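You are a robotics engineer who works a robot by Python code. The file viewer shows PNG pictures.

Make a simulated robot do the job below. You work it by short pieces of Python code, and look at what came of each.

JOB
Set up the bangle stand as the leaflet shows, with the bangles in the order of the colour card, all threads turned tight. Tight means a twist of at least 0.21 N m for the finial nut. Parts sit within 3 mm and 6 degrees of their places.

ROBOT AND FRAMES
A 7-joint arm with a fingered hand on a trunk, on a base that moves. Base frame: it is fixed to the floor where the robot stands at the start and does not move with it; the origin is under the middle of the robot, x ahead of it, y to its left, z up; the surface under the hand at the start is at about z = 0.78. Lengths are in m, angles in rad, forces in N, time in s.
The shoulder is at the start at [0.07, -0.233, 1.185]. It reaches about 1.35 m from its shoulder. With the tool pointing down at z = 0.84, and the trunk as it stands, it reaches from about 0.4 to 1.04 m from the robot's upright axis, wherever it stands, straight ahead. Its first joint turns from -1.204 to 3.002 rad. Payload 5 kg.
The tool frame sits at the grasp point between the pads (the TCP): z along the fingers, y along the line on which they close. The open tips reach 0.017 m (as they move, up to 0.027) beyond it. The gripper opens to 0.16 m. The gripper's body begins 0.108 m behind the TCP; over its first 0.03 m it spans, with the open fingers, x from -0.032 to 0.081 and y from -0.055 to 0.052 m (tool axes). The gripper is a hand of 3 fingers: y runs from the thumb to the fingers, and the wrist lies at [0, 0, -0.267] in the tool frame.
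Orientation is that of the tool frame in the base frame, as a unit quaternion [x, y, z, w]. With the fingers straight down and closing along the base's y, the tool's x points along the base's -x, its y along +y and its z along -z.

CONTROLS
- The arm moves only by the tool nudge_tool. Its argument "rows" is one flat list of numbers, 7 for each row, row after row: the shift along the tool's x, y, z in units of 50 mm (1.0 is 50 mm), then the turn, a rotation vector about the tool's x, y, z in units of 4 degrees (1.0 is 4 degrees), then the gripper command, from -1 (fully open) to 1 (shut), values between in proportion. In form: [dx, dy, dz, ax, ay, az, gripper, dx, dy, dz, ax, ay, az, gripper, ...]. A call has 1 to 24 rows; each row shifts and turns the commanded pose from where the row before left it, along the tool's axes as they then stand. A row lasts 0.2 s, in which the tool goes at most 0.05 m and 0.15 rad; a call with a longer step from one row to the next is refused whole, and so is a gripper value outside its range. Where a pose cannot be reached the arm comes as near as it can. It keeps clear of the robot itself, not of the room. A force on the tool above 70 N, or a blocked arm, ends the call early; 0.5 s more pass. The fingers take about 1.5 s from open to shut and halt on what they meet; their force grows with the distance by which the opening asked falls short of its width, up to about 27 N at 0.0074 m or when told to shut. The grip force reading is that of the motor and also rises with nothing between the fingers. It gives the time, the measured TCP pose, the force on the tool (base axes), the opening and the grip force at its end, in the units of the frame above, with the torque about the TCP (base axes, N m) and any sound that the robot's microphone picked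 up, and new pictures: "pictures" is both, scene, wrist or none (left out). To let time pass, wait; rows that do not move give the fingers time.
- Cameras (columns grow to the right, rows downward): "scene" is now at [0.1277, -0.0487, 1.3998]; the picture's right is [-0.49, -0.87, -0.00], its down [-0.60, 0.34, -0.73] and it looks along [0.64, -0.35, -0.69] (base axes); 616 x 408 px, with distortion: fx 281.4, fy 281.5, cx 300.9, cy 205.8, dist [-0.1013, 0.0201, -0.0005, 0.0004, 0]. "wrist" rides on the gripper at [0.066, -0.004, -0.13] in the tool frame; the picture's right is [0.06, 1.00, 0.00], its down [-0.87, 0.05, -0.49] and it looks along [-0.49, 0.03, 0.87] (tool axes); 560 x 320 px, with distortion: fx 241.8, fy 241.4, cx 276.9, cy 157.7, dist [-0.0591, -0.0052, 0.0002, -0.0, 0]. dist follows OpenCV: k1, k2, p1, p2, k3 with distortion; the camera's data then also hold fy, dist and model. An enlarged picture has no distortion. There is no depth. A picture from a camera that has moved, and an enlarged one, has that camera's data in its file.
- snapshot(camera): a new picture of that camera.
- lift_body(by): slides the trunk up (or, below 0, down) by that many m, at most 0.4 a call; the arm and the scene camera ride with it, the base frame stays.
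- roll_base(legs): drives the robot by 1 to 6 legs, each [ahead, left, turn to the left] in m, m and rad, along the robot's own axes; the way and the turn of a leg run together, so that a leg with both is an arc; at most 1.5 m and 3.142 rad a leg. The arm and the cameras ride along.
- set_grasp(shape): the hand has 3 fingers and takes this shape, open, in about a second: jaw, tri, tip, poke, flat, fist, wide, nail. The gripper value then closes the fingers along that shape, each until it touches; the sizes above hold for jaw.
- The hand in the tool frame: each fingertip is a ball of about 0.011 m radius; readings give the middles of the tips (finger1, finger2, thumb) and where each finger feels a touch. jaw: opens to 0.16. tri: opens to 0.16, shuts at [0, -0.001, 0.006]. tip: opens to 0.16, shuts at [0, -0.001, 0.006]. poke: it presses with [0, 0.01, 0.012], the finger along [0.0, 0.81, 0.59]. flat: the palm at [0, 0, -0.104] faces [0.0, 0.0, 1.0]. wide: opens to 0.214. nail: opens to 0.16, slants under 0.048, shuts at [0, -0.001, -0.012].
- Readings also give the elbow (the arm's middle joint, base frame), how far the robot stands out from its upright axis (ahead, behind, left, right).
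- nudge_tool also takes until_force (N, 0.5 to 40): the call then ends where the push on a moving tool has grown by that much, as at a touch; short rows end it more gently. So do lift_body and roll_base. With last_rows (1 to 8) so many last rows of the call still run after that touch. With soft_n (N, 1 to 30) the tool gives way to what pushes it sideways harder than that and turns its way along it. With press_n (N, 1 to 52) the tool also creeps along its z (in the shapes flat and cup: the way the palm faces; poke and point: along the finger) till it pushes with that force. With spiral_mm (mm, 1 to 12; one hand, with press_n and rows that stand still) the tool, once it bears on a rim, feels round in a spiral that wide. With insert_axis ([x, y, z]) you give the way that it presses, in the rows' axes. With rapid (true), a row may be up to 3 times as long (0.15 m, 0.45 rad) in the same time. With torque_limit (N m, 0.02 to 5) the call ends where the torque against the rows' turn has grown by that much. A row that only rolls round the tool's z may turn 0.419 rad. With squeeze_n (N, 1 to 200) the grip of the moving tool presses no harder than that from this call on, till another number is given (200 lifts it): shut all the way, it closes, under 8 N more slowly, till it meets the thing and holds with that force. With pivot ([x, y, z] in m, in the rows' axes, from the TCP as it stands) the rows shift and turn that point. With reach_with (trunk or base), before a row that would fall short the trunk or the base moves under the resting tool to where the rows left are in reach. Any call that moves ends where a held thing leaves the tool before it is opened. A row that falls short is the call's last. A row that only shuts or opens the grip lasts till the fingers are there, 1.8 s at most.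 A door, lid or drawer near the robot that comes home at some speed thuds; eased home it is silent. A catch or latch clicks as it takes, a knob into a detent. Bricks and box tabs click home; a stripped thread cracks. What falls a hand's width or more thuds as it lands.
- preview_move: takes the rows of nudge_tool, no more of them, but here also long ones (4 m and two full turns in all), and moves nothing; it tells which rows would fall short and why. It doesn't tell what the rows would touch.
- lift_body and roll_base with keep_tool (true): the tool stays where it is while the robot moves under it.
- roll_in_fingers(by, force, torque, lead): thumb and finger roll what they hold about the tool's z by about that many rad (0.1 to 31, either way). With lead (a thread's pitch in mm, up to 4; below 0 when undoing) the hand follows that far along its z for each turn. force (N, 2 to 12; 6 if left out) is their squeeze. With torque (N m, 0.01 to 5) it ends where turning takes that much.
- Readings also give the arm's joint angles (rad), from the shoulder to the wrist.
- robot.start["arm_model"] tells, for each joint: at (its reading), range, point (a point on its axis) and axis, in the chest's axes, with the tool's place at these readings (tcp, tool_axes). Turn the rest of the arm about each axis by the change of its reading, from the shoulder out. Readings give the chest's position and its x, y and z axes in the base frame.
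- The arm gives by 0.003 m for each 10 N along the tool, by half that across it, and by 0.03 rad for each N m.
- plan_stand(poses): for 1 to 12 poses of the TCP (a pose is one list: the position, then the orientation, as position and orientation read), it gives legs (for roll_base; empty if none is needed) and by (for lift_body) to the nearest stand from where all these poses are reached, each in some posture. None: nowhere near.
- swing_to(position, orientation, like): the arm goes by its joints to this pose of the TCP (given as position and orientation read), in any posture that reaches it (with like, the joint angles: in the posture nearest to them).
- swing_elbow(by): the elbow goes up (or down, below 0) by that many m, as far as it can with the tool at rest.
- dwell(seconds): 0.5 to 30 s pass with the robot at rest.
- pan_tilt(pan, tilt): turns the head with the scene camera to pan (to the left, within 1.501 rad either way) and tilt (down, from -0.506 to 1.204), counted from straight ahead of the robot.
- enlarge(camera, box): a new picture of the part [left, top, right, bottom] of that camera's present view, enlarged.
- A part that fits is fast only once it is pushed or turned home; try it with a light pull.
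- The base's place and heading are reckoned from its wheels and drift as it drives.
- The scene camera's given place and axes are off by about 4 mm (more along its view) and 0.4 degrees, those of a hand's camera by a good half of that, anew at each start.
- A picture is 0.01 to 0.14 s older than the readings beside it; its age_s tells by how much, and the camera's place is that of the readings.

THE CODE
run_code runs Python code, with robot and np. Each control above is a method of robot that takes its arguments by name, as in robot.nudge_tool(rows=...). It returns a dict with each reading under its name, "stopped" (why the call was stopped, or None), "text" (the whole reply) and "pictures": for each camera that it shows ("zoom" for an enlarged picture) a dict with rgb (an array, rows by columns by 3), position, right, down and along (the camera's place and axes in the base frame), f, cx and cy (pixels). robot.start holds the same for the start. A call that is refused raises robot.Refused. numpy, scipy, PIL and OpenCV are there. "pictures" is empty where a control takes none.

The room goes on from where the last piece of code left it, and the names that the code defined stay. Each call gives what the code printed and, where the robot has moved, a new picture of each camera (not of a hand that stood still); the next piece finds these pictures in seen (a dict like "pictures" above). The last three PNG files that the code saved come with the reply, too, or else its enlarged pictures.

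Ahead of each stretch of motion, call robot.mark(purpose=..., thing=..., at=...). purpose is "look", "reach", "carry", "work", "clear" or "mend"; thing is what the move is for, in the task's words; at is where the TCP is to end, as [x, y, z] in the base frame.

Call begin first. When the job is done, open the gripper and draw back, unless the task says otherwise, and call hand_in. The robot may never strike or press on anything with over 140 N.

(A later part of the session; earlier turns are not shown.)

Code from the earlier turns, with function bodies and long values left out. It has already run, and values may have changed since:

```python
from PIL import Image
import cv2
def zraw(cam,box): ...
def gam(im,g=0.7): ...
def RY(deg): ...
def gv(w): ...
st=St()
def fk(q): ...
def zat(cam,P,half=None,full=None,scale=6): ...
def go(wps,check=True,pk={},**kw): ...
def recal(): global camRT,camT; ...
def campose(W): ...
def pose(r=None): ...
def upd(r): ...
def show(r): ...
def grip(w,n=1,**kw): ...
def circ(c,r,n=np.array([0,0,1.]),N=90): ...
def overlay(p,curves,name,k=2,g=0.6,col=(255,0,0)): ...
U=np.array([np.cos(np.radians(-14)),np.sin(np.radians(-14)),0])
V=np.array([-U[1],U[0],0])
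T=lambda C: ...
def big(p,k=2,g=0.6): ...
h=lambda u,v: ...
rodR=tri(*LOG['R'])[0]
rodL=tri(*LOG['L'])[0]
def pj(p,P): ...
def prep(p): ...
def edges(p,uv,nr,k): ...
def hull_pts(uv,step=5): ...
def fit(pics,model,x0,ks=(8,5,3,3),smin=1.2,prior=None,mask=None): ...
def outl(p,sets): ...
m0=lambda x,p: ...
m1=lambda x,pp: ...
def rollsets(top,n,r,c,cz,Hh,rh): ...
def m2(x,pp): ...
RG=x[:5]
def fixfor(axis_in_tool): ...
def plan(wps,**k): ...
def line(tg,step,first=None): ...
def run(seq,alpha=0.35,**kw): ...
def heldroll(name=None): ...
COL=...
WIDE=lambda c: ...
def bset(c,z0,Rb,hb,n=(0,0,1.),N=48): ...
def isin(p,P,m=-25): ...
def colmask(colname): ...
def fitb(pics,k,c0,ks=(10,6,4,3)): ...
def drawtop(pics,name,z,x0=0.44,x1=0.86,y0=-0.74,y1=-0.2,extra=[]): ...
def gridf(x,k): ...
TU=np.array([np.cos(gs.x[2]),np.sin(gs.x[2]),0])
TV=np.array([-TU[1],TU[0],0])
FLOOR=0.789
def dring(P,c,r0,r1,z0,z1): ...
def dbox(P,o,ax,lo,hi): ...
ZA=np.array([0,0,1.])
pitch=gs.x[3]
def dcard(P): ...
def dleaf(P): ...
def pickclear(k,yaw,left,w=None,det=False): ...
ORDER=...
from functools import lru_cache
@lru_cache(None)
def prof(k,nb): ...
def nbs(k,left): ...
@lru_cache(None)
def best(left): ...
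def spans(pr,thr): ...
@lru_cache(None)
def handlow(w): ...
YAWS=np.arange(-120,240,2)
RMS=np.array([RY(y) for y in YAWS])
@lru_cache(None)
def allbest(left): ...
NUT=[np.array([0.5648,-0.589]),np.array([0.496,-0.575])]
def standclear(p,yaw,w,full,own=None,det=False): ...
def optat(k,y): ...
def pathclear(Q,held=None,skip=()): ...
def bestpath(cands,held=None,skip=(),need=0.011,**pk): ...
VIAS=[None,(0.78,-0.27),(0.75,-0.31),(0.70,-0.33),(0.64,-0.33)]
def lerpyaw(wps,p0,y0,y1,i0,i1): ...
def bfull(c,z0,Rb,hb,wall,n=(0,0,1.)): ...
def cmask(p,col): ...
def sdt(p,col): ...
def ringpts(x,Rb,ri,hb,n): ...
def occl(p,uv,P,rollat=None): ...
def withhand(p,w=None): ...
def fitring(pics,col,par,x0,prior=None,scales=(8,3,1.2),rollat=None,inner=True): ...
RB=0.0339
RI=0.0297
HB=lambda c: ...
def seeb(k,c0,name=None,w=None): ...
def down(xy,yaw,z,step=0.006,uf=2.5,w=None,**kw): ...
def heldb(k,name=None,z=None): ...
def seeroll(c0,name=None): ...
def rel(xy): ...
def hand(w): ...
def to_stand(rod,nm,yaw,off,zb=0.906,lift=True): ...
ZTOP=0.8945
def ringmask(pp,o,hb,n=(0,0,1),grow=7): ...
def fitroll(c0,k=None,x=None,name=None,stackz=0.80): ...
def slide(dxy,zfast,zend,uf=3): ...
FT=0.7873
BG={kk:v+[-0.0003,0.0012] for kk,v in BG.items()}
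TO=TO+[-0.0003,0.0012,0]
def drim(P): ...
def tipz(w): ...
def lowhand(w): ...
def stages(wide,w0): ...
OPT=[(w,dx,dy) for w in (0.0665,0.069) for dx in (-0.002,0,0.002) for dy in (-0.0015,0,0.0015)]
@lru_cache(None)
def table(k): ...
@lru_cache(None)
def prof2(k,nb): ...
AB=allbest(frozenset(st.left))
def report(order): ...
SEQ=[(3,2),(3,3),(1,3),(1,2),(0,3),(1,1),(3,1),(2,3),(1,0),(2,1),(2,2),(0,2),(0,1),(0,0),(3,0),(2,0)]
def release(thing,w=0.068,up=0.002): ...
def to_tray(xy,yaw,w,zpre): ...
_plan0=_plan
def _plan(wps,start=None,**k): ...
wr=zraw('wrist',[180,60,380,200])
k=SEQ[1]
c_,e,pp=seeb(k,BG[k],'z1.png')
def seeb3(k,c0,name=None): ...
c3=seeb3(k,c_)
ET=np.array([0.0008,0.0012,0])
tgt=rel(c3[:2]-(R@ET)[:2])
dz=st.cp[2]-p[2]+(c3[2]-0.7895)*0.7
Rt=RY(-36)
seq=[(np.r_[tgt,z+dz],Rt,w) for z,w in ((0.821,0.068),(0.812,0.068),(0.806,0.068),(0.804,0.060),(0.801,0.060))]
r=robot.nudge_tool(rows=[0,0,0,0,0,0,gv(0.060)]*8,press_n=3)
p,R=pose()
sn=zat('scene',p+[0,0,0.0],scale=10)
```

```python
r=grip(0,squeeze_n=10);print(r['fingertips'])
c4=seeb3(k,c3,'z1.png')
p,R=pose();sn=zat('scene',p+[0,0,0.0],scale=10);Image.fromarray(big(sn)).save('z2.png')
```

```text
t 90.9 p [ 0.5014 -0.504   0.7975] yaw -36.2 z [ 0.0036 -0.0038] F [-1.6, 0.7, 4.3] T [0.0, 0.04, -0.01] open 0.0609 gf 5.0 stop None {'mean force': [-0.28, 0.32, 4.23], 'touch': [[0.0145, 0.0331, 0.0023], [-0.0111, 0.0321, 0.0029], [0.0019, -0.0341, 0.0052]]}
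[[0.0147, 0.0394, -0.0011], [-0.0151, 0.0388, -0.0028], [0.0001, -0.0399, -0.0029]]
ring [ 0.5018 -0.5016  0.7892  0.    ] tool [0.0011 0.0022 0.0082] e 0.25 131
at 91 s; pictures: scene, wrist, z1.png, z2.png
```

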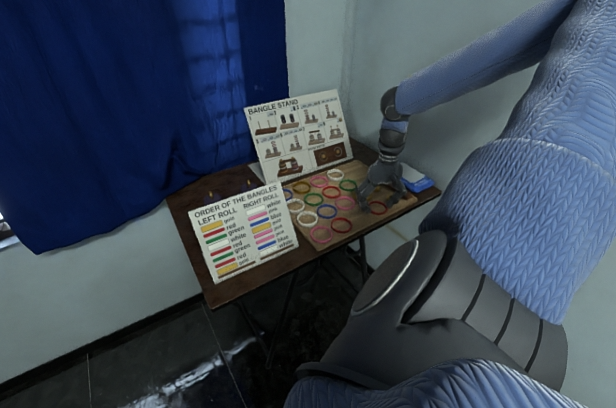

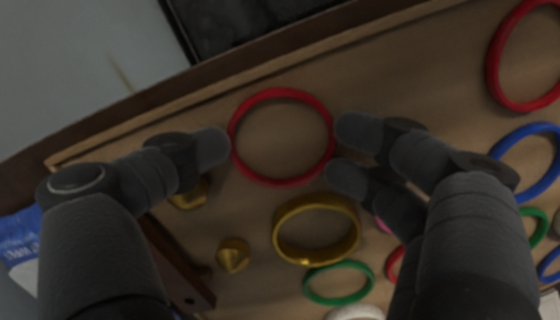

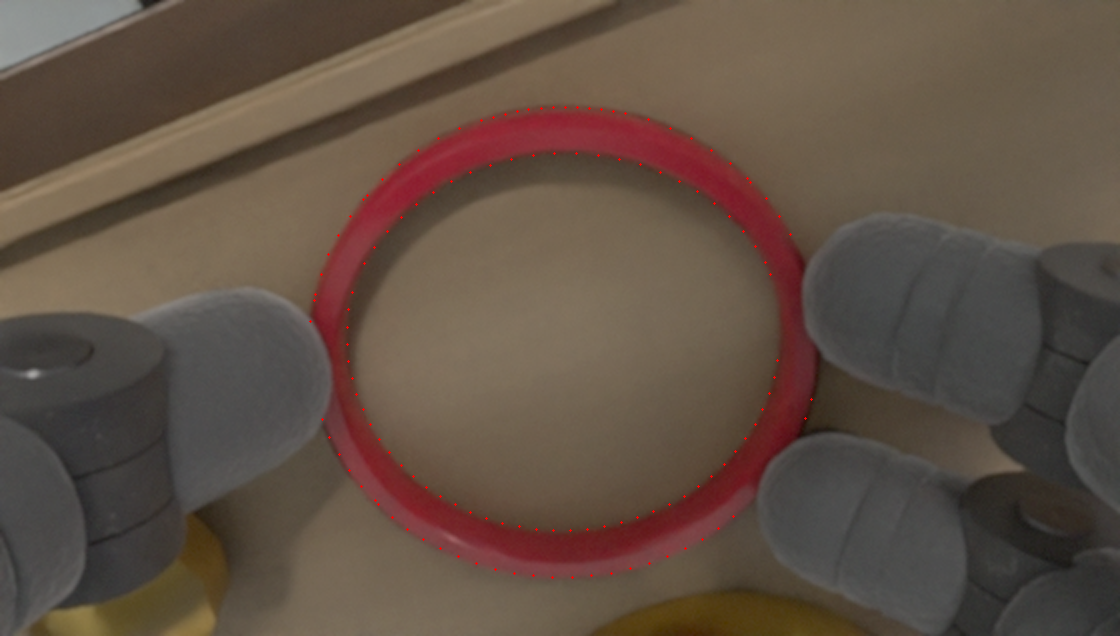

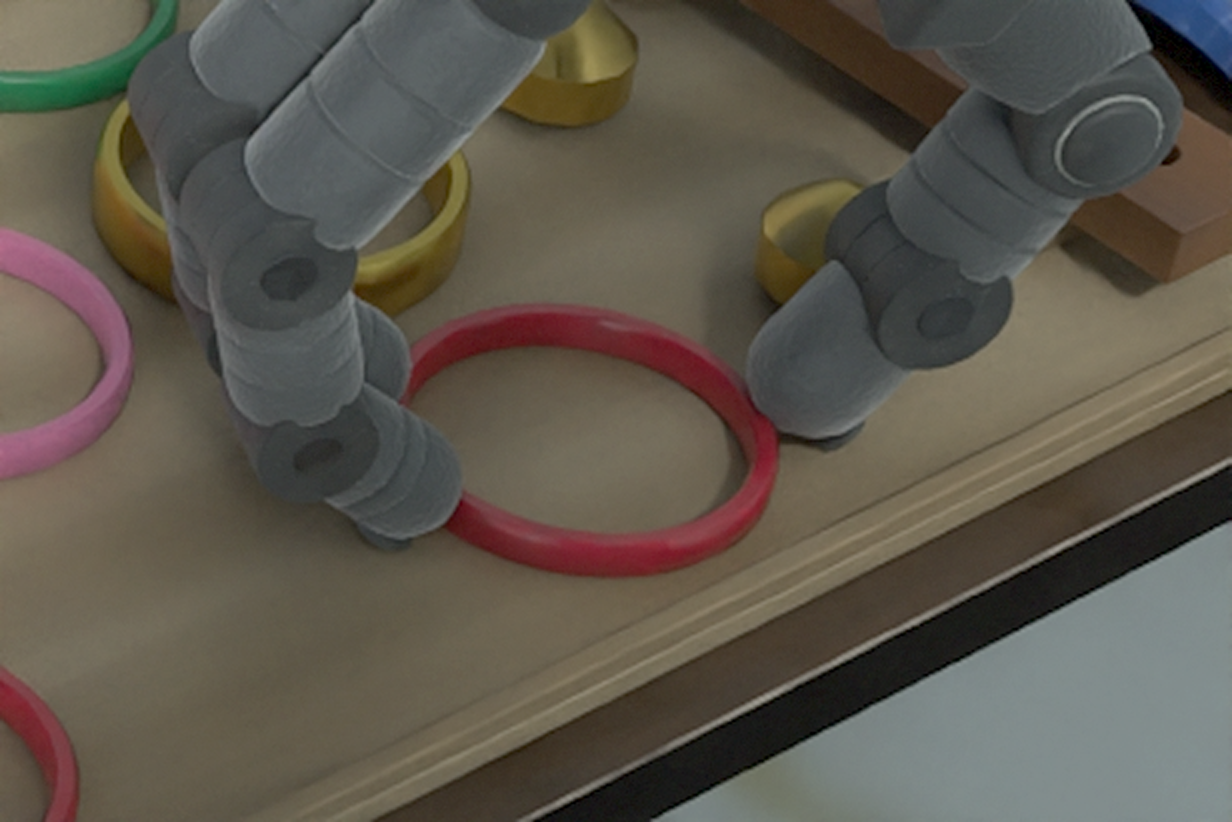

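```python
st.cp,_=pose();st.cR=RY(-36);q=st.cp.copy()
r=run([(q+[0,0,0.002],st.cR,0.064),(q+[0,0,0.008],st.cR,0.064),(q+[0,0,0.012],st.cR,0.064)],alpha=0.3);show(r);print(r['fingertips'])
r=grip(0.055,n=2);print(r['fingertips'])
c4=seeb3(k,c3,'z1.png')
p,R=pose();sn=zat('scene',p+[0,0,0.0],scale=10);Image.fromarray(big(sn)).save('z2.png')
```

```text
t 92.0 p [ 0.5028 -0.5035  0.8082] yaw -36.1 z [ 0.0047 -0.0007] F [0.3, -0.4, -1.1] T [-0.01, -0.02, 0.01] open 0.0632 gf 0.1 stop None {}
[[0.0149, 0.042, 0.0002], [-0.0149, 0.0416, -0.0004], [0.0006, -0.0428, -0.0014]]
t 93.3 p [ 0.5028 -0.5035  0.8082] yaw -36.1 z [ 0.0044 -0.0005] F [-0.4, 0.3, -0.3] T [0.0, 0.02, 0.0] open 0.0561 gf 0.0 stop None {'mean force': [0.11, -0.21, -0.14]}
[[0.0151, 0.0369, -0.005], [-0.0149, 0.0371, -0.007], [0.0006, -0.0387, -0.0075]]
ring [ 0.5026 -0.5011  0.7894  0.    ] tool [0.0016 0.0019 0.0188] e 0.26 130
at 93 s; pictures: scene, wrist, z1.png, z2.png
```

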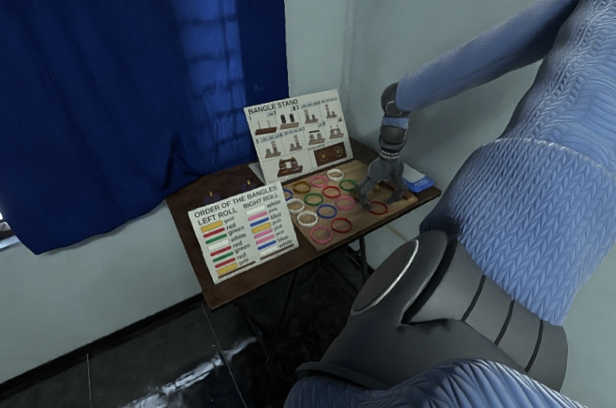

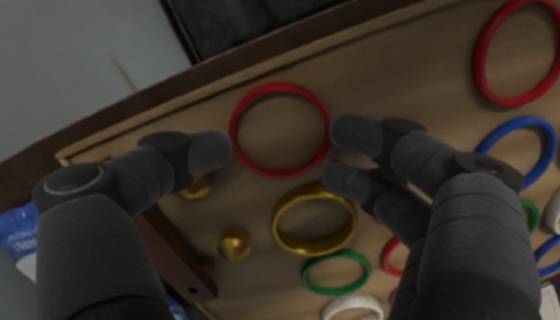

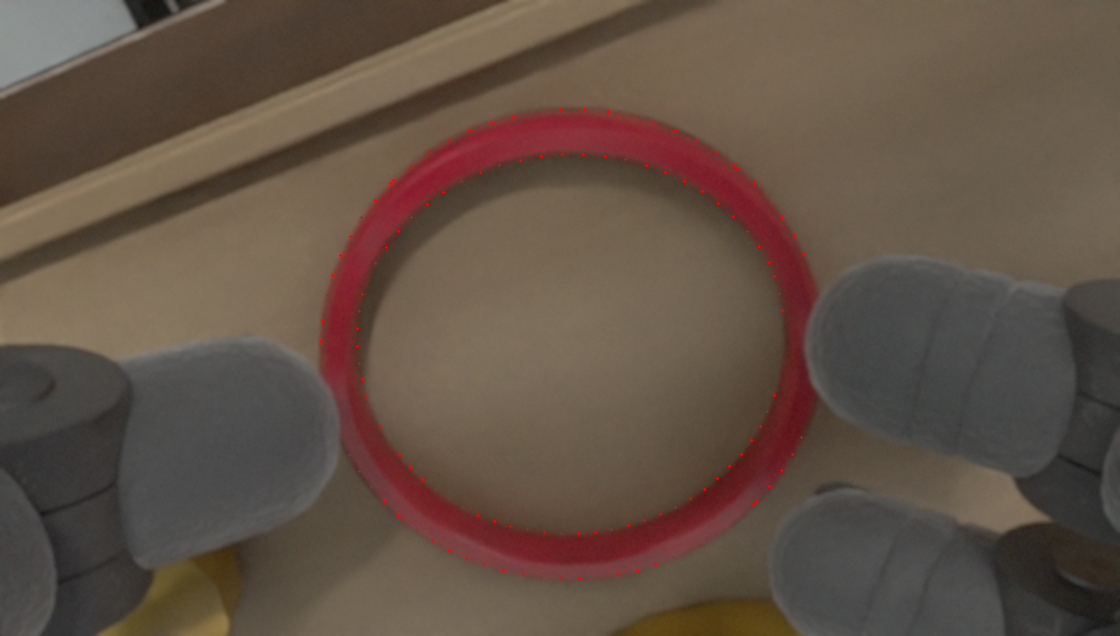

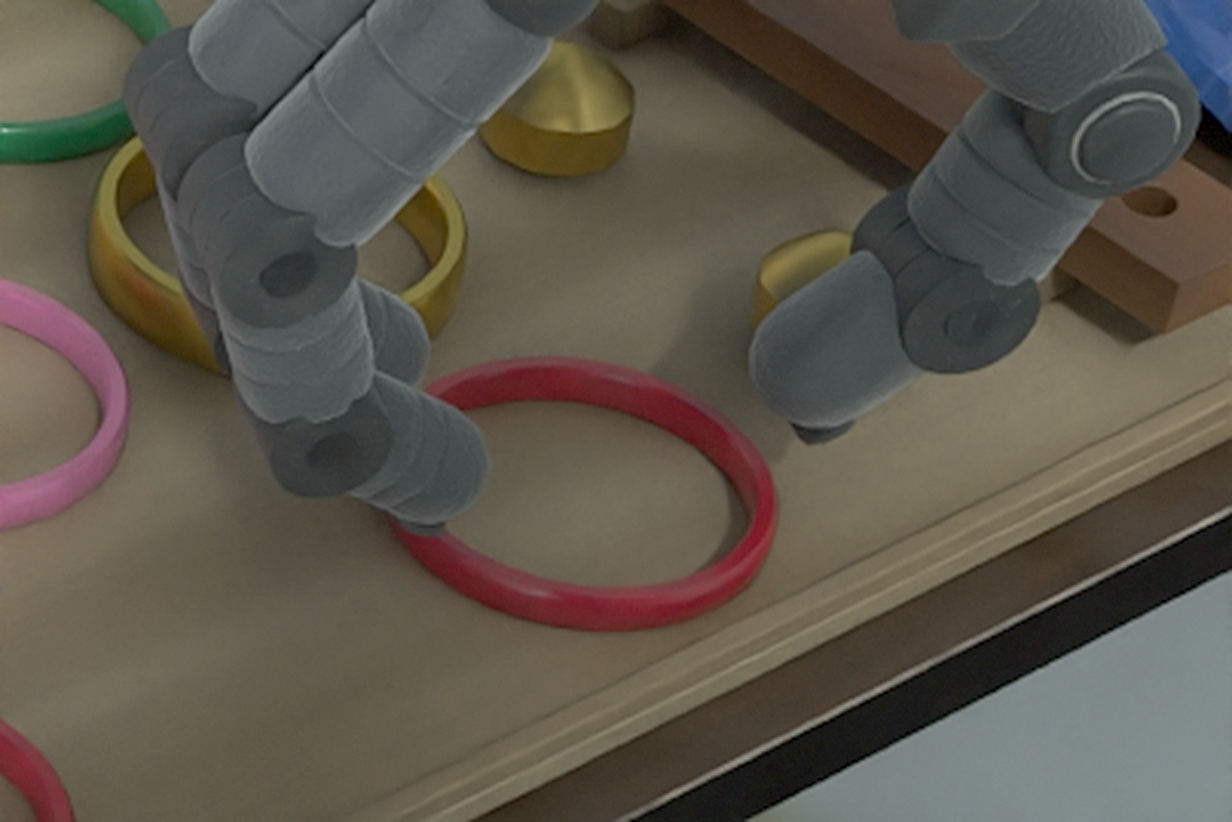

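```python
p,R=pose()
sn=zat('scene',p+R@[0,0,0.0],scale=10)
wt=zraw('wrist',[300,100,400,200]);wu=zraw('wrist',[160,115,250,185])
F=[p+R@np.array(t) for t in st.r['fingertips']]
def sph(pp,P,rad):
    d=P-pp['position'];d/=np.linalg.norm(d);return circ(P,rad,d,60)
overlay(wt,[sph(wt,F[0],0.0095),sph(wt,F[1],0.0095)],'z1.png',g=0.45)
# scene offset from the red ring itself
xs,e,P=fitring([sn],'red',lambda x:([x[0],x[1],FT],RB,RI,0.0075,[0,0,1]),c4[:2],scales=(20,10,5,2));print('ring in scene',xs,e)
o=np.r_[xs-(c4[:2]-(R@ET)[:2]*0.7),0]
ax=[F[2]+o+np.outer(np.linspace(0,0.015,16),R[:,i]) for i in range(3)]+[F[0]+o+np.outer(np.linspace(0,0.015,16),R[:,i]*s_) for i,s_ in ((0,1),(1,-1),(2,1))]
im=cv2.resize(gam(sn['rgb'],0.5),None,fx=4,fy=4,interpolation=cv2.INTER_CUBIC)
for C in [sph(sn,F[0]+o,0.0095),sph(sn,F[2]+o,0.0105)]+ax:
    for u,v in pj(sn,C): cv2.circle(im,(int(u*4+1.5),int(v*4+1.5)),2,(255,255,0),-1)
Image.fromarray(im[550:1300,500:2000]).save('z2.png')
```

```text
ring in scene [ 0.504  -0.5002] 0.9599145454454416
at 93 s; pictures: z1.png, z2.png
```

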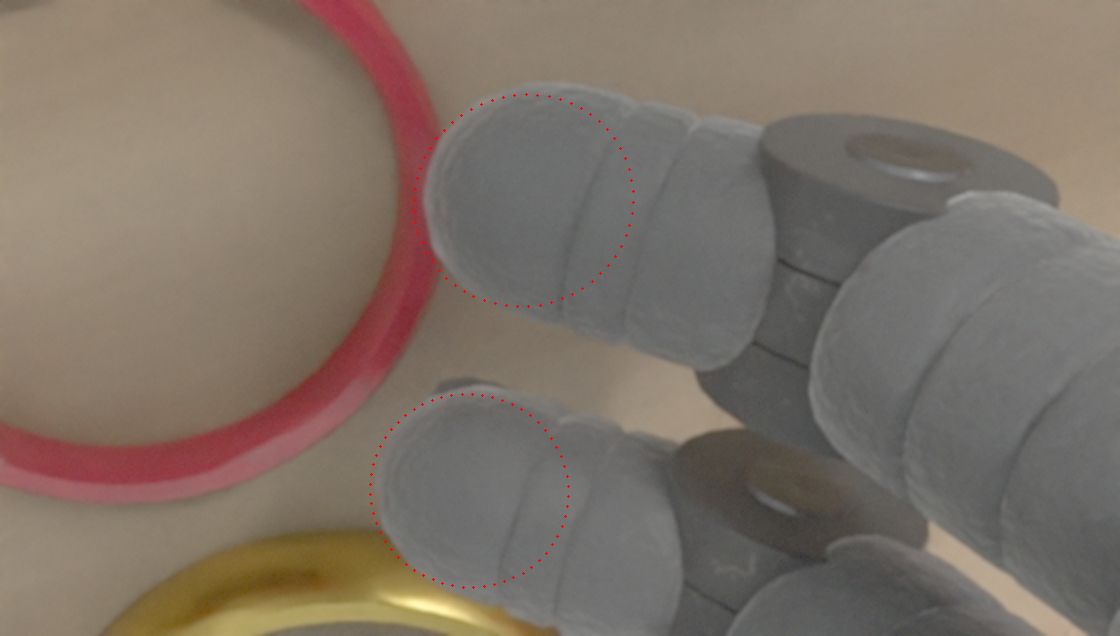

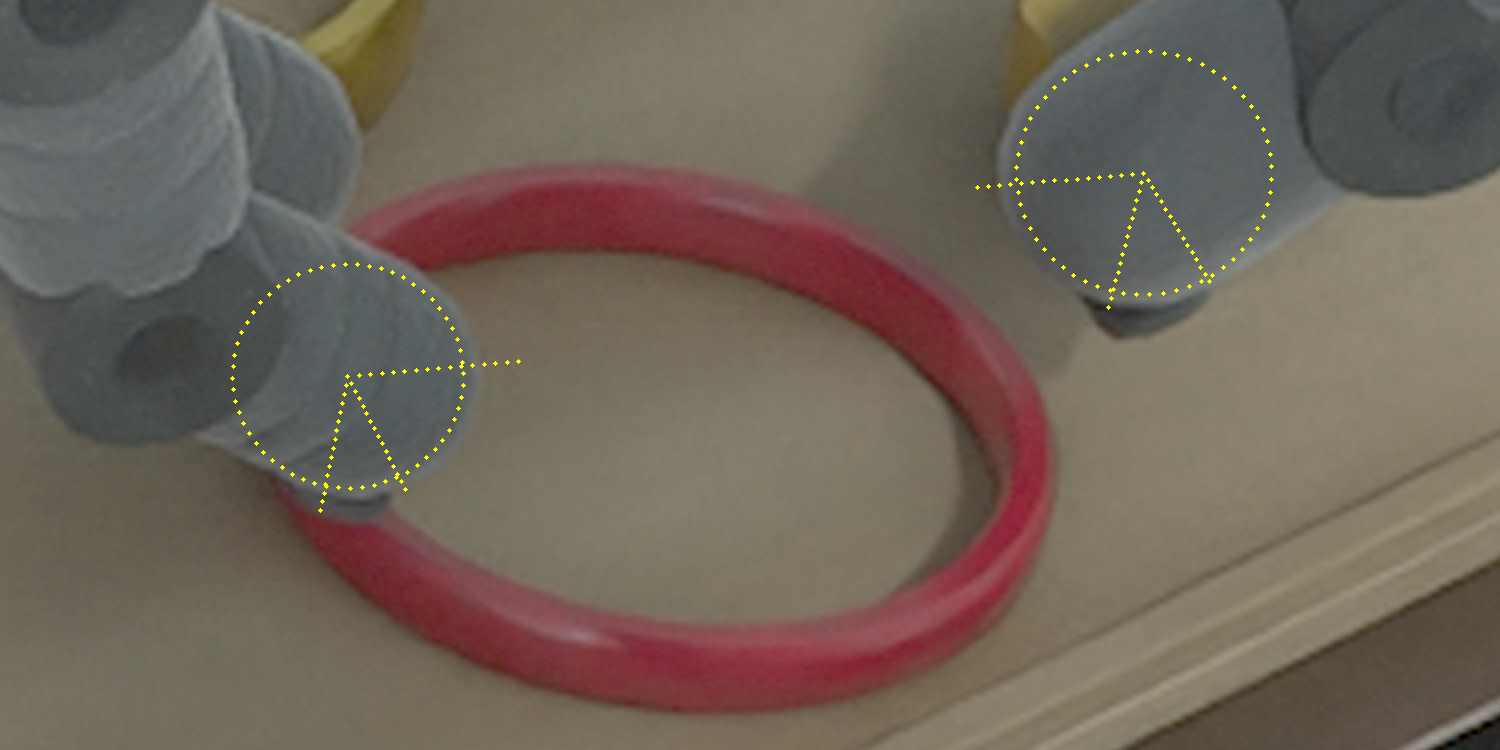

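```python
ETN=np.array([0.001,-0.0001,0])
tgt=rel(c4[:2]-(R@ETN)[:2]);z0=st.cp[2];hz=(R.T@(c4-p))[2]
Rt=RY(-36);w=0.055
r=run([(np.r_[tgt,z0-d],Rt,w) for d in (0.002,0.007,hz-0.0085)],alpha=0);show(r)
r=robot.nudge_tool(rows=[0,0,0,0,0,0,gv(w)]*6,press_n=2.5);upd(r);show(r);print(r['fingertips'])
c5=seeb3(k,c4,'z1.png')
p,R=pose();sn=zat('scene',p+[0,0,0.0],scale=10);Image.fromarray(big(sn)).save('z2.png')
```

```text
t 94.4 p [ 0.5033 -0.5041  0.7981] yaw -35.7 z [ 0.0017 -0.    ] F [-0.1, 0.9, -0.5] T [0.0, -0.03, -0.04] open 0.0555 gf 0.1 stop None {}
t 95.9 p [ 0.5022 -0.5028  0.7939] yaw -35.8 z [ 0.0009 -0.0024] F [-0.7, 1.2, 2.0] T [-0.02, 0.02, 0.01] open 0.0553 gf 0.0 stop None {'mean force': [-0.15, -0.07, 1.39], 'touch': [[0.0124, 0.0321, 0.0013], None, [0.0013, -0.0329, 0.0008]]}
[[0.015, 0.0382, -0.0062], [-0.0146, 0.0374, -0.0053], [-0.0002, -0.0389, -0.0075]]
ring [ 0.502  -0.5012  0.7875  0.    ] tool [0.0011 0.0012 0.0064] e 0.27 123
at 96 s; pictures: scene, wrist, z1.png, z2.png
```

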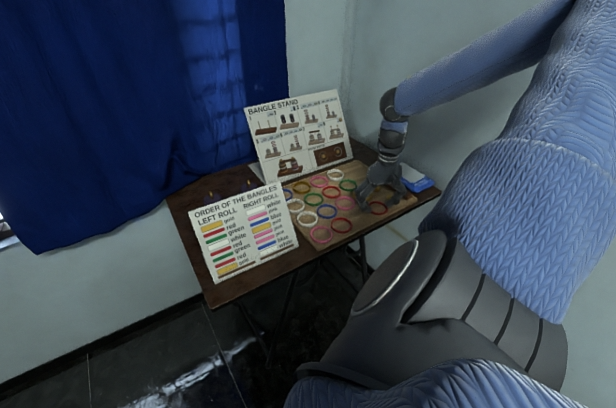

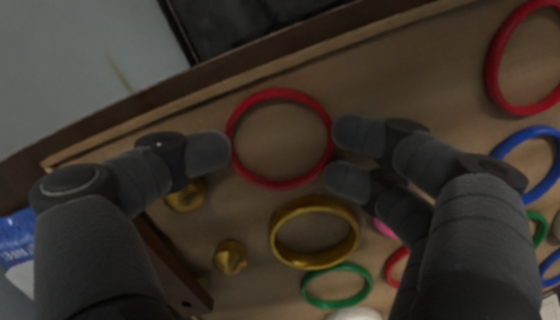

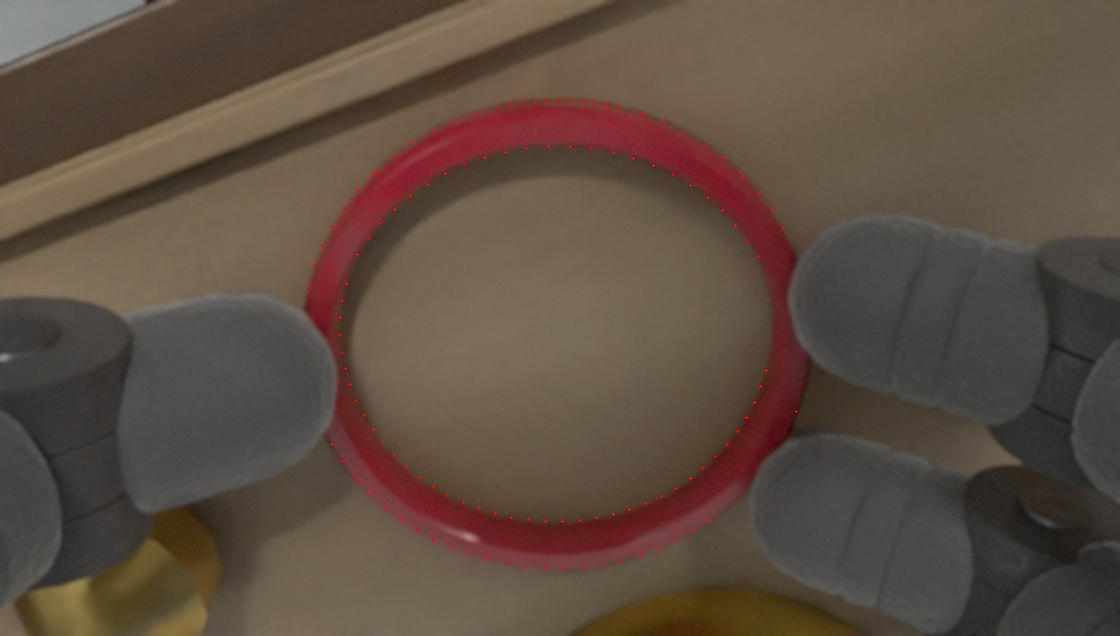

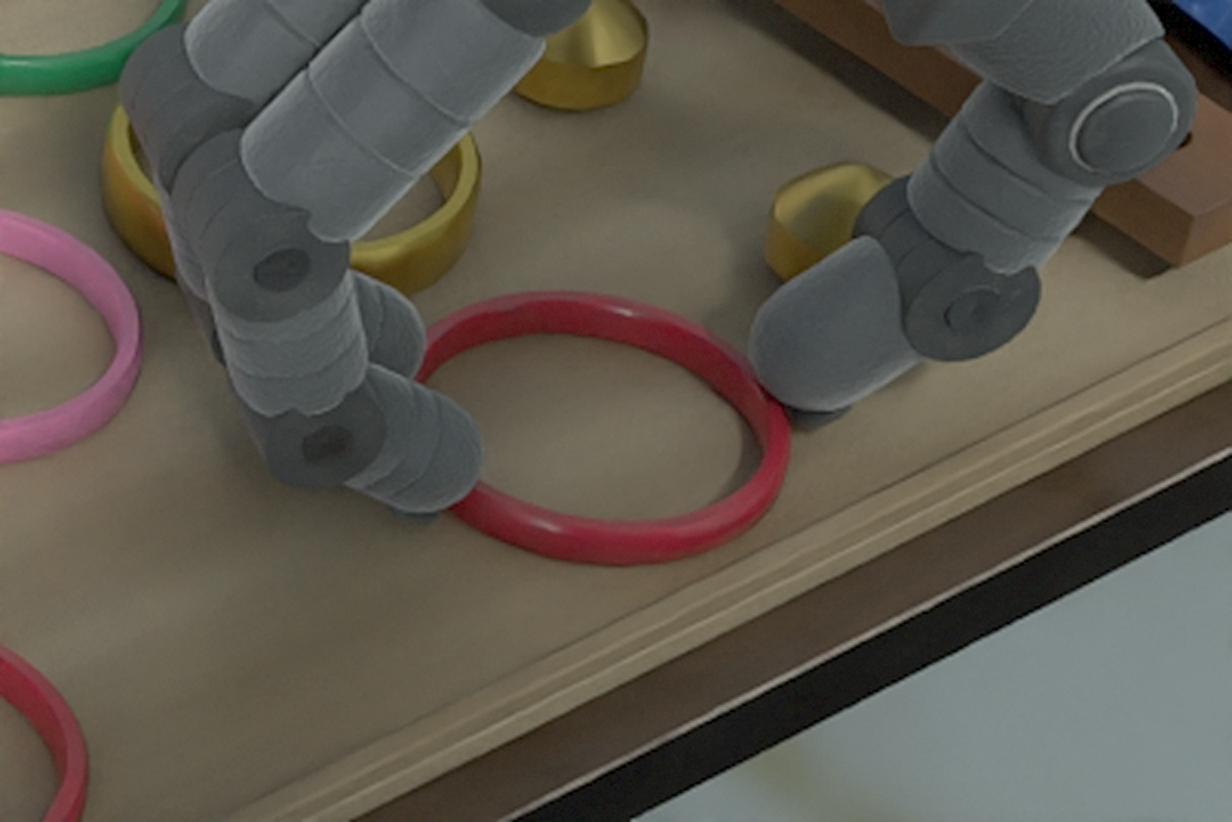

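```python
r=robot.nudge_tool(rows=[0,0,0,0,0,0,1]*4,press_n=2.5,squeeze_n=5);upd(r);show(r);print(r['fingertips']);st.w=0
c5=seeb3(k,c4,'z1.png')
p,R=pose();sn=zat('scene',p+[0,0,0.0],scale=10);Image.fromarray(big(sn)).save('z2.png')
```

```text
t 96.9 p [ 0.5024 -0.5029  0.7942] yaw -35.8 z [ 0.0008 -0.0026] F [0.0, 0.1, 3.3] T [-0.04, 0.08, 0.01] open 0.0542 gf 5.0 stop None {'mean force': [-0.15, -0.21, 2.57], 'touch': [[0.0123, 0.032, 0.0033], [-0.0088, 0.0319, 0.0047], [0.0022, -0.0337, 0.0026]]}
[[0.0151, 0.0372, -0.0077], [-0.0151, 0.0369, -0.0067], [0.0005, -0.038, -0.0089]]
ring [ 0.5013 -0.5002  0.7874  0.    ] tool [0.0025 0.0016 0.0068] e 0.27 122
at 97 s; pictures: scene, wrist, z1.png, z2.png
```

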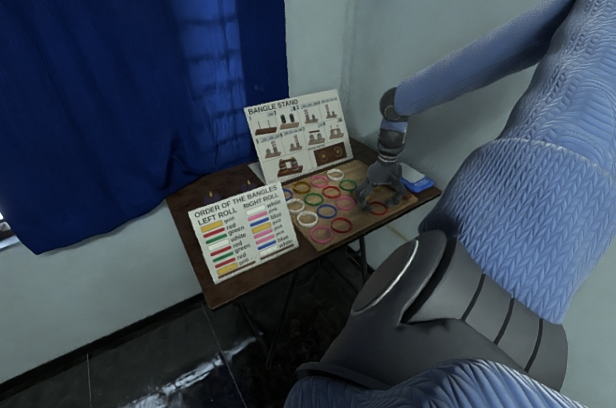

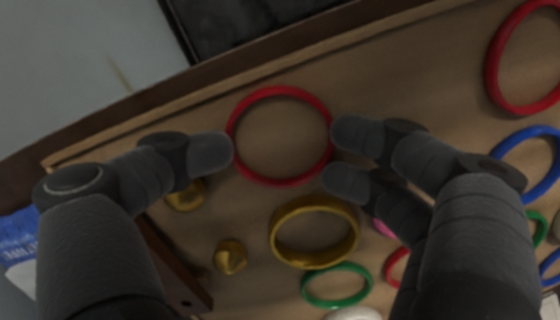

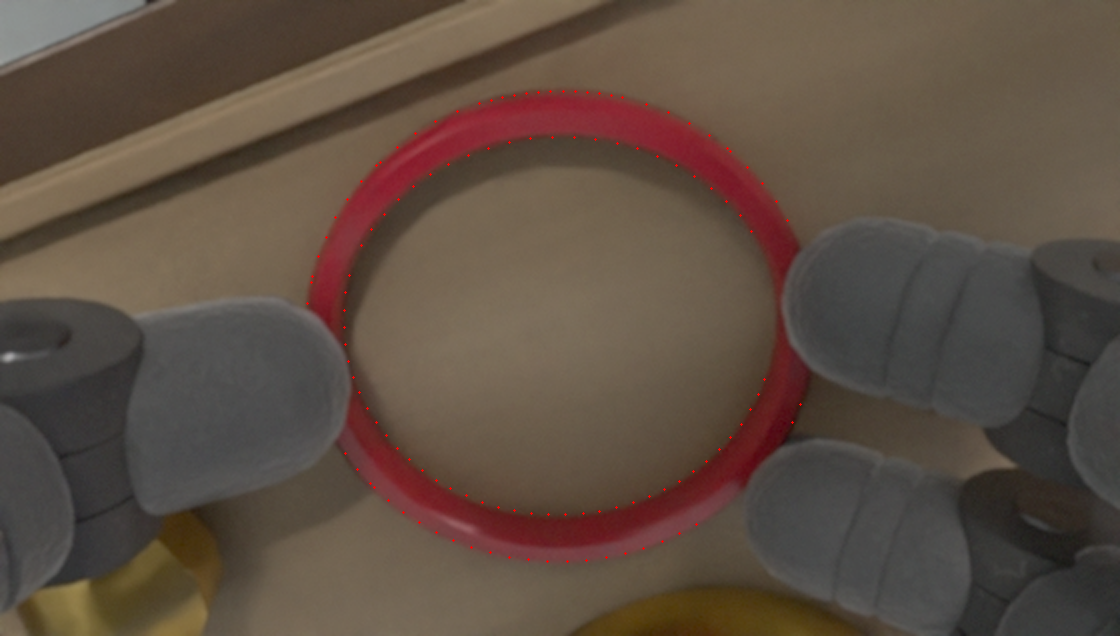

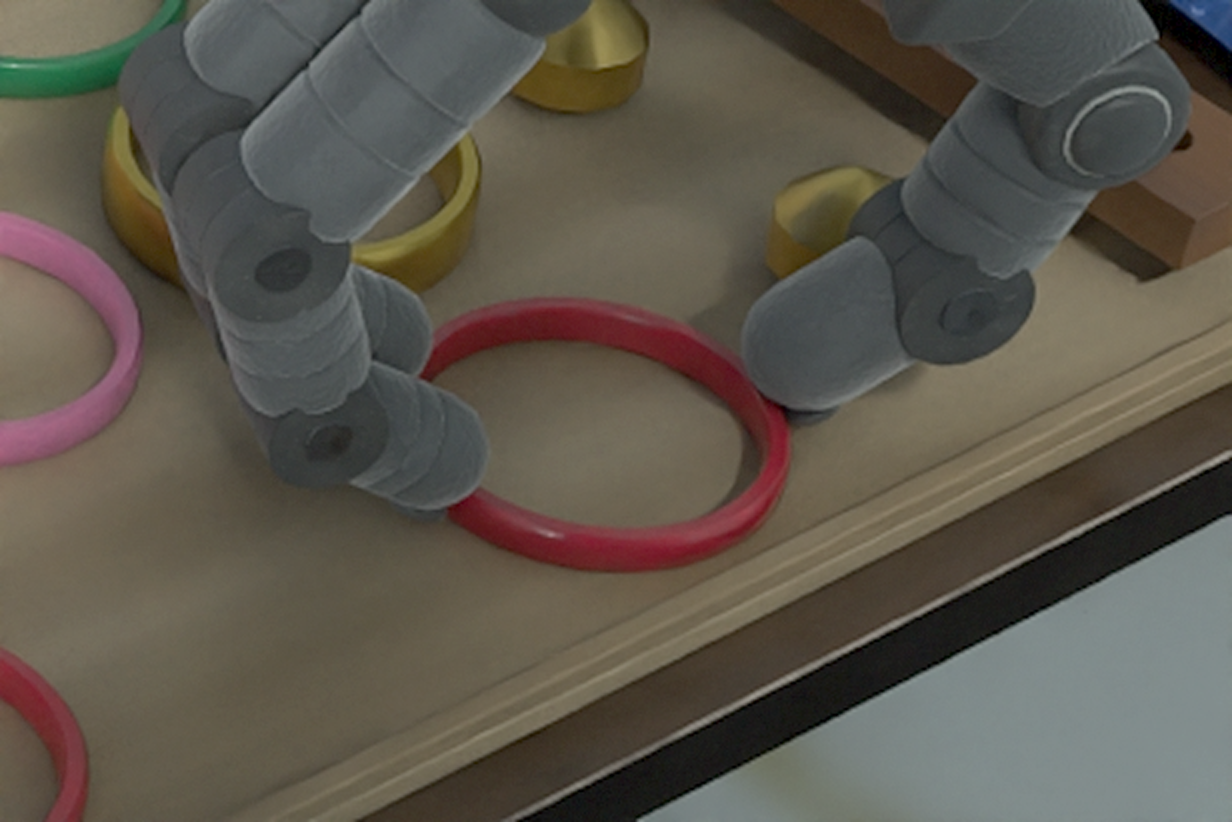

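```python
robot.mark(purpose='carry',thing='red bangle onto the left roll',at=[rodL[0],rodL[1],0.826])
st.cp,_=pose();st.cR=RY(-36);q=st.cp.copy()
r=run([(q+[0,0,z],RY(-36),0) for z in (0.004,0.012,0.022,0.034)]);show(r);print(r['fingertips'])
x=heldb(k,'z1.png',z=0.0068)
p,R=pose();sn=zat('scene',p+[0,0,0.0],scale=10);Image.fromarray(big(sn)).save('z2.png')
```

```text
t 98.2 p [ 0.5026 -0.5031  0.8294] yaw -35.8 z [0.0025 0.0019] F [-0.5, 0.8, -0.1] T [0.05, -0.01, 0.01] open 0.0546 gf 4.7 stop None {'touch': [[0.01, 0.0324, 0.0034], [-0.0097, 0.0316, 0.0045], [0.0031, -0.0342, 0.0043]]}
[[0.0145, 0.0364, -0.0059], [-0.0149, 0.0361, -0.007], [0.0005, -0.038, -0.0089]]
held [0.0022 0.0013 0.0074] tilt deg [ 2.2909 -0.2858] e 0.36 125
at 98 s; pictures: scene, wrist, z1.png, z2.png
```

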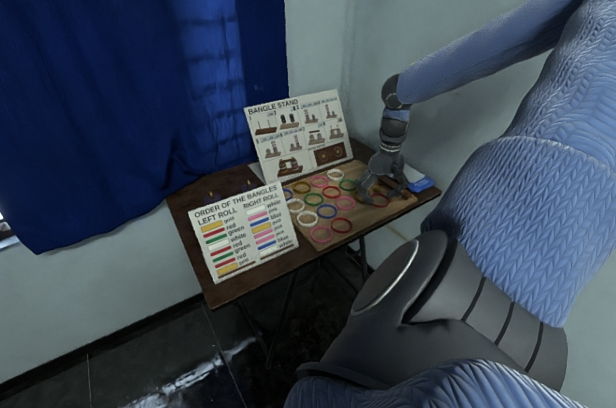

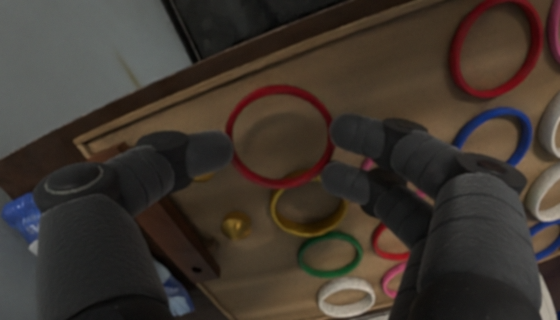

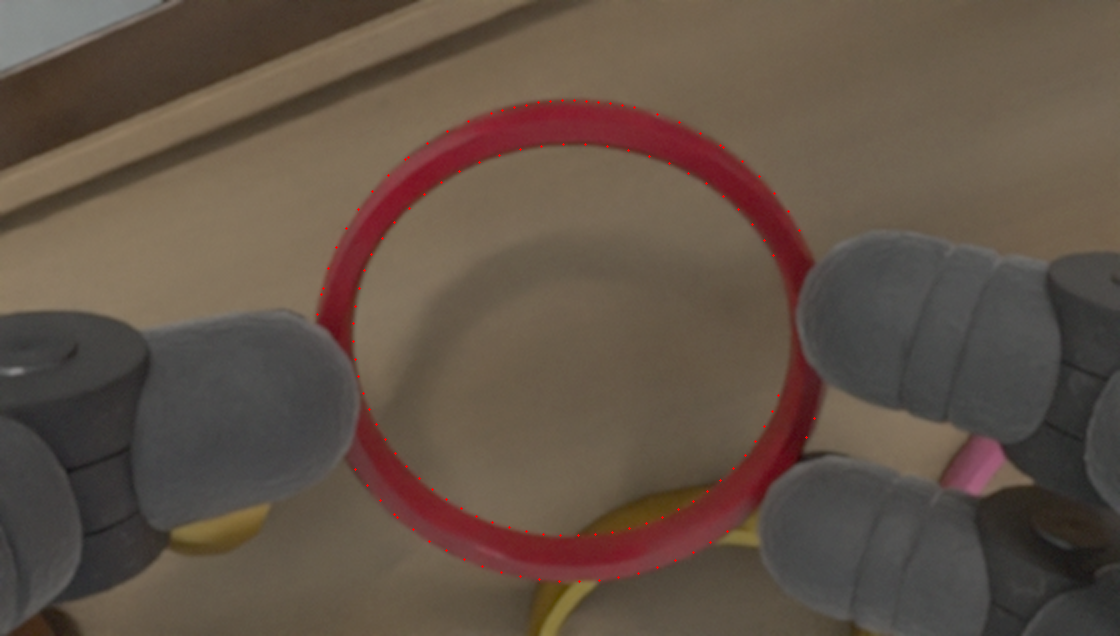

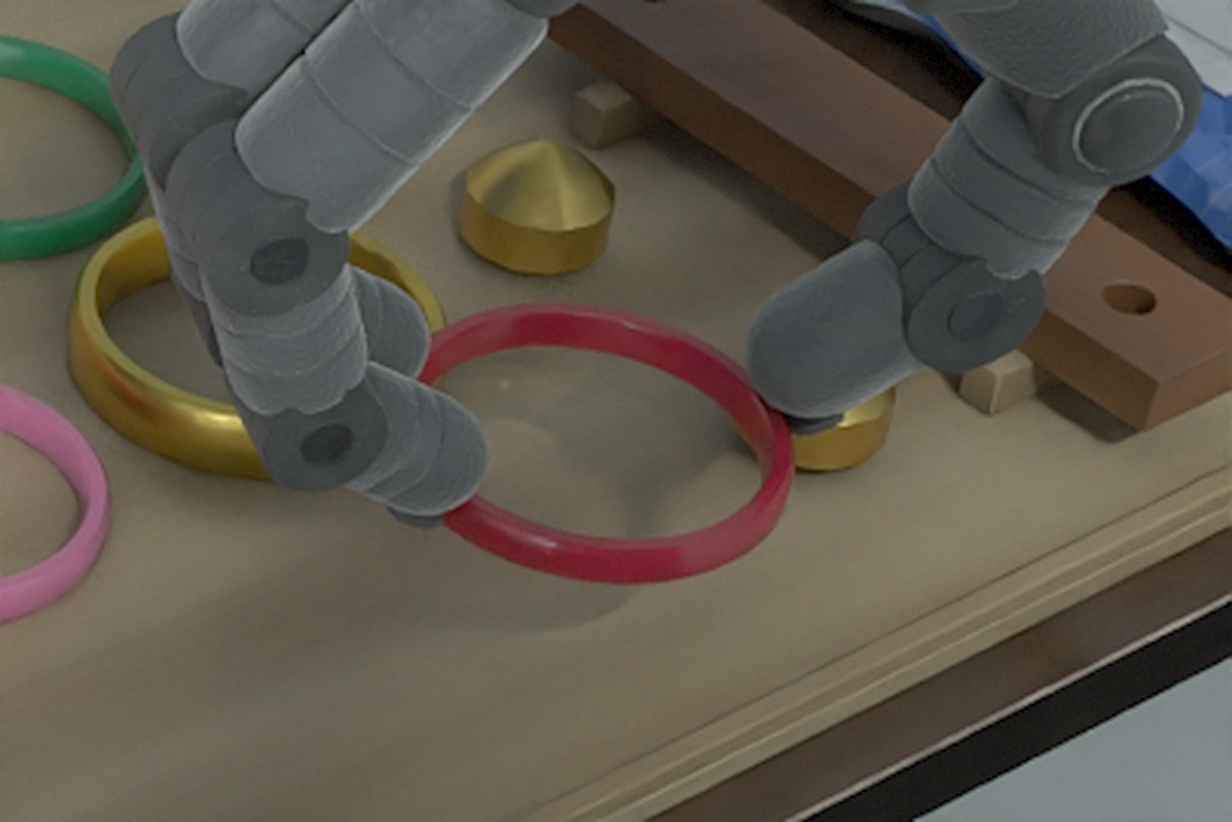

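```python
print({a:round(b*1000) for a,b in standclear(np.r_[rodL[:2],0.825],-46,0.054,[],'L',True).items()})
r=to_stand(rodL,'L',-46,[0.0015,0.0015,0.0074])
if not r['stopped']:
    print(r['fingertips'])
    x=heldb(k,'z1.png',z=x[2])
    y,e,n_=fitroll(rodL,k,x,'z2.png',stackz=0.83);p,R=pose();print(y,e,n_,'ring-roll',(p+R@x[:3])[:2]-y,'roll in tool',R.T@(np.r_[y,p[2]]-p))
```

```text
{'card': 22, 'leaf': 203, 'R': 21}
path {'card': 30, 'leaf': 160, 'L': 17, 'R': 26} 18 rows 0.63
19 rows; err [-0.0006  0.0006  0.0009] t 102.4 p [ 0.8156 -0.0715  0.9143] yaw -45.7 z [-0.0015 -0.0019] F [-0.4, -0.4, -0.2] T [0.0, 0.04, 0.01] open 0.0539 gf 5.1 stop None {'touch': [[0.0091, 0.033, 0.0037], [-0.0088, 0.0317, 0.0035], [0.0045, -0.0338, 0.004]]}
[[0.0155, 0.0374, -0.0069], [-0.016, 0.0366, -0.0083], [-0.0001, -0.0374, -0.0092]]
held [0.0034 0.001  0.0042] tilt deg [-0.5332  1.9698] e 0.66 124
[ 0.8188 -0.0709] 0.6330033961219547 127 ring-roll [-0.0049  0.0026] roll in tool [-0.0018  0.0027 -0.    ]
at 102 s; pictures: scene, wrist, z1.png, z2.png
```

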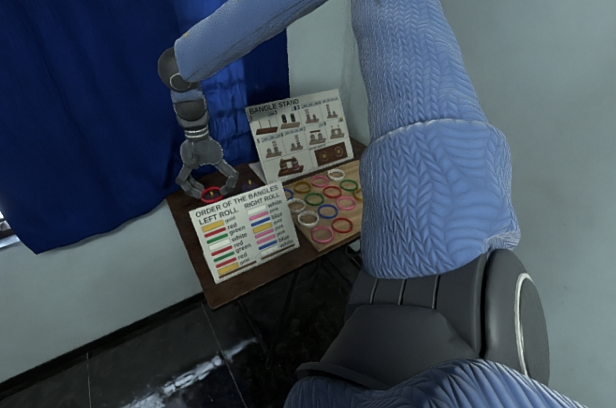

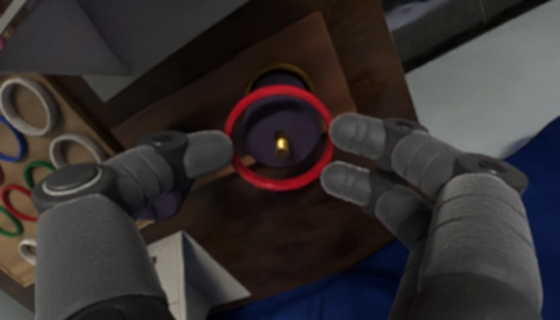

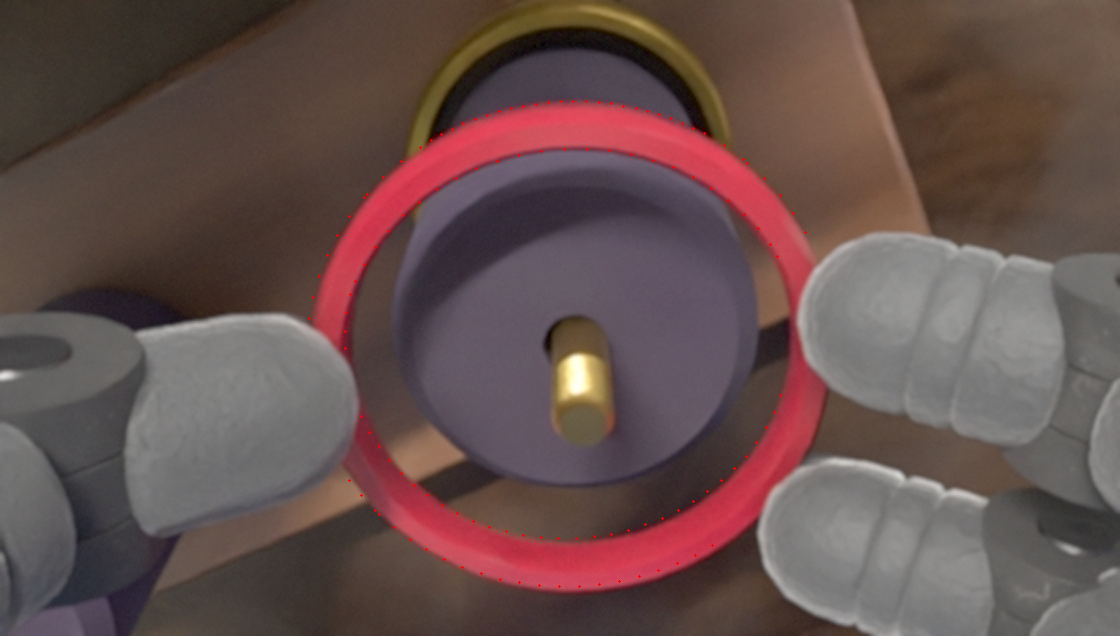

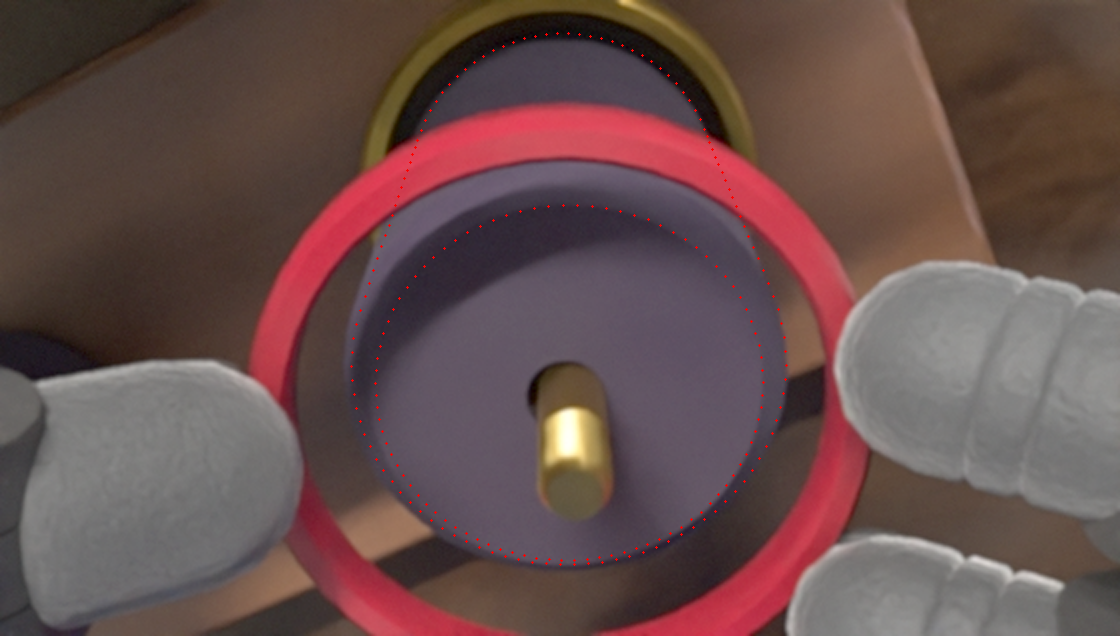

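```python
def heldb(k,name=None,z=0.007):
    col=COL[k[0]][k[1]];p,R=pose();W=st.W
    uv=pj(W,circ(p+R@[0,0,z],0.047));lo=np.maximum(uv.min(0),0);hi=np.minimum(uv.max(0),[559,319])
    pp=withhand(zraw('wrist',[*lo,*hi]))
    x,e,P=fitring([pp],col,lambda x:(p+R@[x[0],x[1],z],RB,RI,HB(col),R@[0,0,-1]),[0.0015,0.0012],scales=(8,4))
    x,e,P=fitring([pp],col,lambda x:(p+R@[x[0],x[1],x[2]+x[5]],RB+x[5],RI-x[5],HB(col)+2*x[5],R@[x[3]*30,x[4]*30,-1]),[*x,z,0,0,0],scales=(3,1.5),prior=lambda x:np.array([(x[2]-z)/0.0007,x[3]*30/0.03,x[4]*30/0.01,x[5]/0.0005]))
    if name: overlay(pp,P,name)
    print('held',x[:3],'tilt deg',np.degrees(x[3:5]*30),'glow %.4f'%x[5],'e %.2f'%e,len(P[0]))
    return x
def fitroll(c0,k=None,x=None,name=None,stackz=0.80):
    W=st.W;uv=pj(W,np.vstack([circ([c0[0],c0[1],0.895],0.038),circ([c0[0],c0[1],0.81],0.03)]));lo=np.maximum(uv.min(0),0);hi=np.minimum(uv.max(0),[559,319])
    pp=withhand(zraw('wrist',[*lo,*hi]));p,R=pose()
    m=ringmask(pp,p+R@x[:3],HB(COL[k[0]][k[1]]),R@[x[3]*30,x[4]*30,-1],15) if k else np.zeros(pp['rgb'].shape[:2],np.uint8)
    def mk(p_,ci,q,C):
        s=np.clip(np.round(q).astype(int),0,[m.shape[1]-1,m.shape[0]-1]);return (m[s[:,1],s[:,0]]==0)&~occl(p_,q,C)&(C[:,2]>stackz)
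    mod=lambda y,p_:rollsets(y,[0,0,1],*RG)[:2]
    best=None
    for d in ([0,0],[0.002,0],[-0.002,0],[0,0.002],[0,-0.002]):
        y,e,M=fit([pp],mod,[c0[0]+d[0],c0[1]+d[1],ZTOP+0.001],ks=(10,5,3),mask=mk,smin=0.8,prior=lambda y:np.array([(y[2]-ZTOP-0.001)/0.001]))
        sc=sum(float(np.sum(q[7]*np.exp(-0.5*(np.sum((pj(pp,mod(y,pp)[q[1]])[q[2]]*(1-q[4])+pj(pp,mod(y,pp)[q[1]])[q[3]]*q[4]-q[6])*q[5],1)/0.7)**2))) for q in M)
        if best is None or sc>best[0]: best=(sc,y,e)
    sc,y,e=best
    if name: overlay(pp,outl(pp,mod(y,pp)),name)
    print('roll',y,'e %.2f score %.0f'%(e,sc),'in tool',R.T@(y-p))
    return y
x=heldb(k,'z1.png',z=0.007);y=fitroll(rodL,k,x,'z2.png',stackz=0.83)
```

```text
held [0.0023 0.0012 0.0063] tilt deg [2.8891 0.1755] glow 0.0004 e 0.58 127
roll [ 0.8177 -0.0706  0.8974] e 0.25 score 111 in tool [-0.0008  0.0022  0.0169]
at 102 s; pictures: z1.png, z2.png
```

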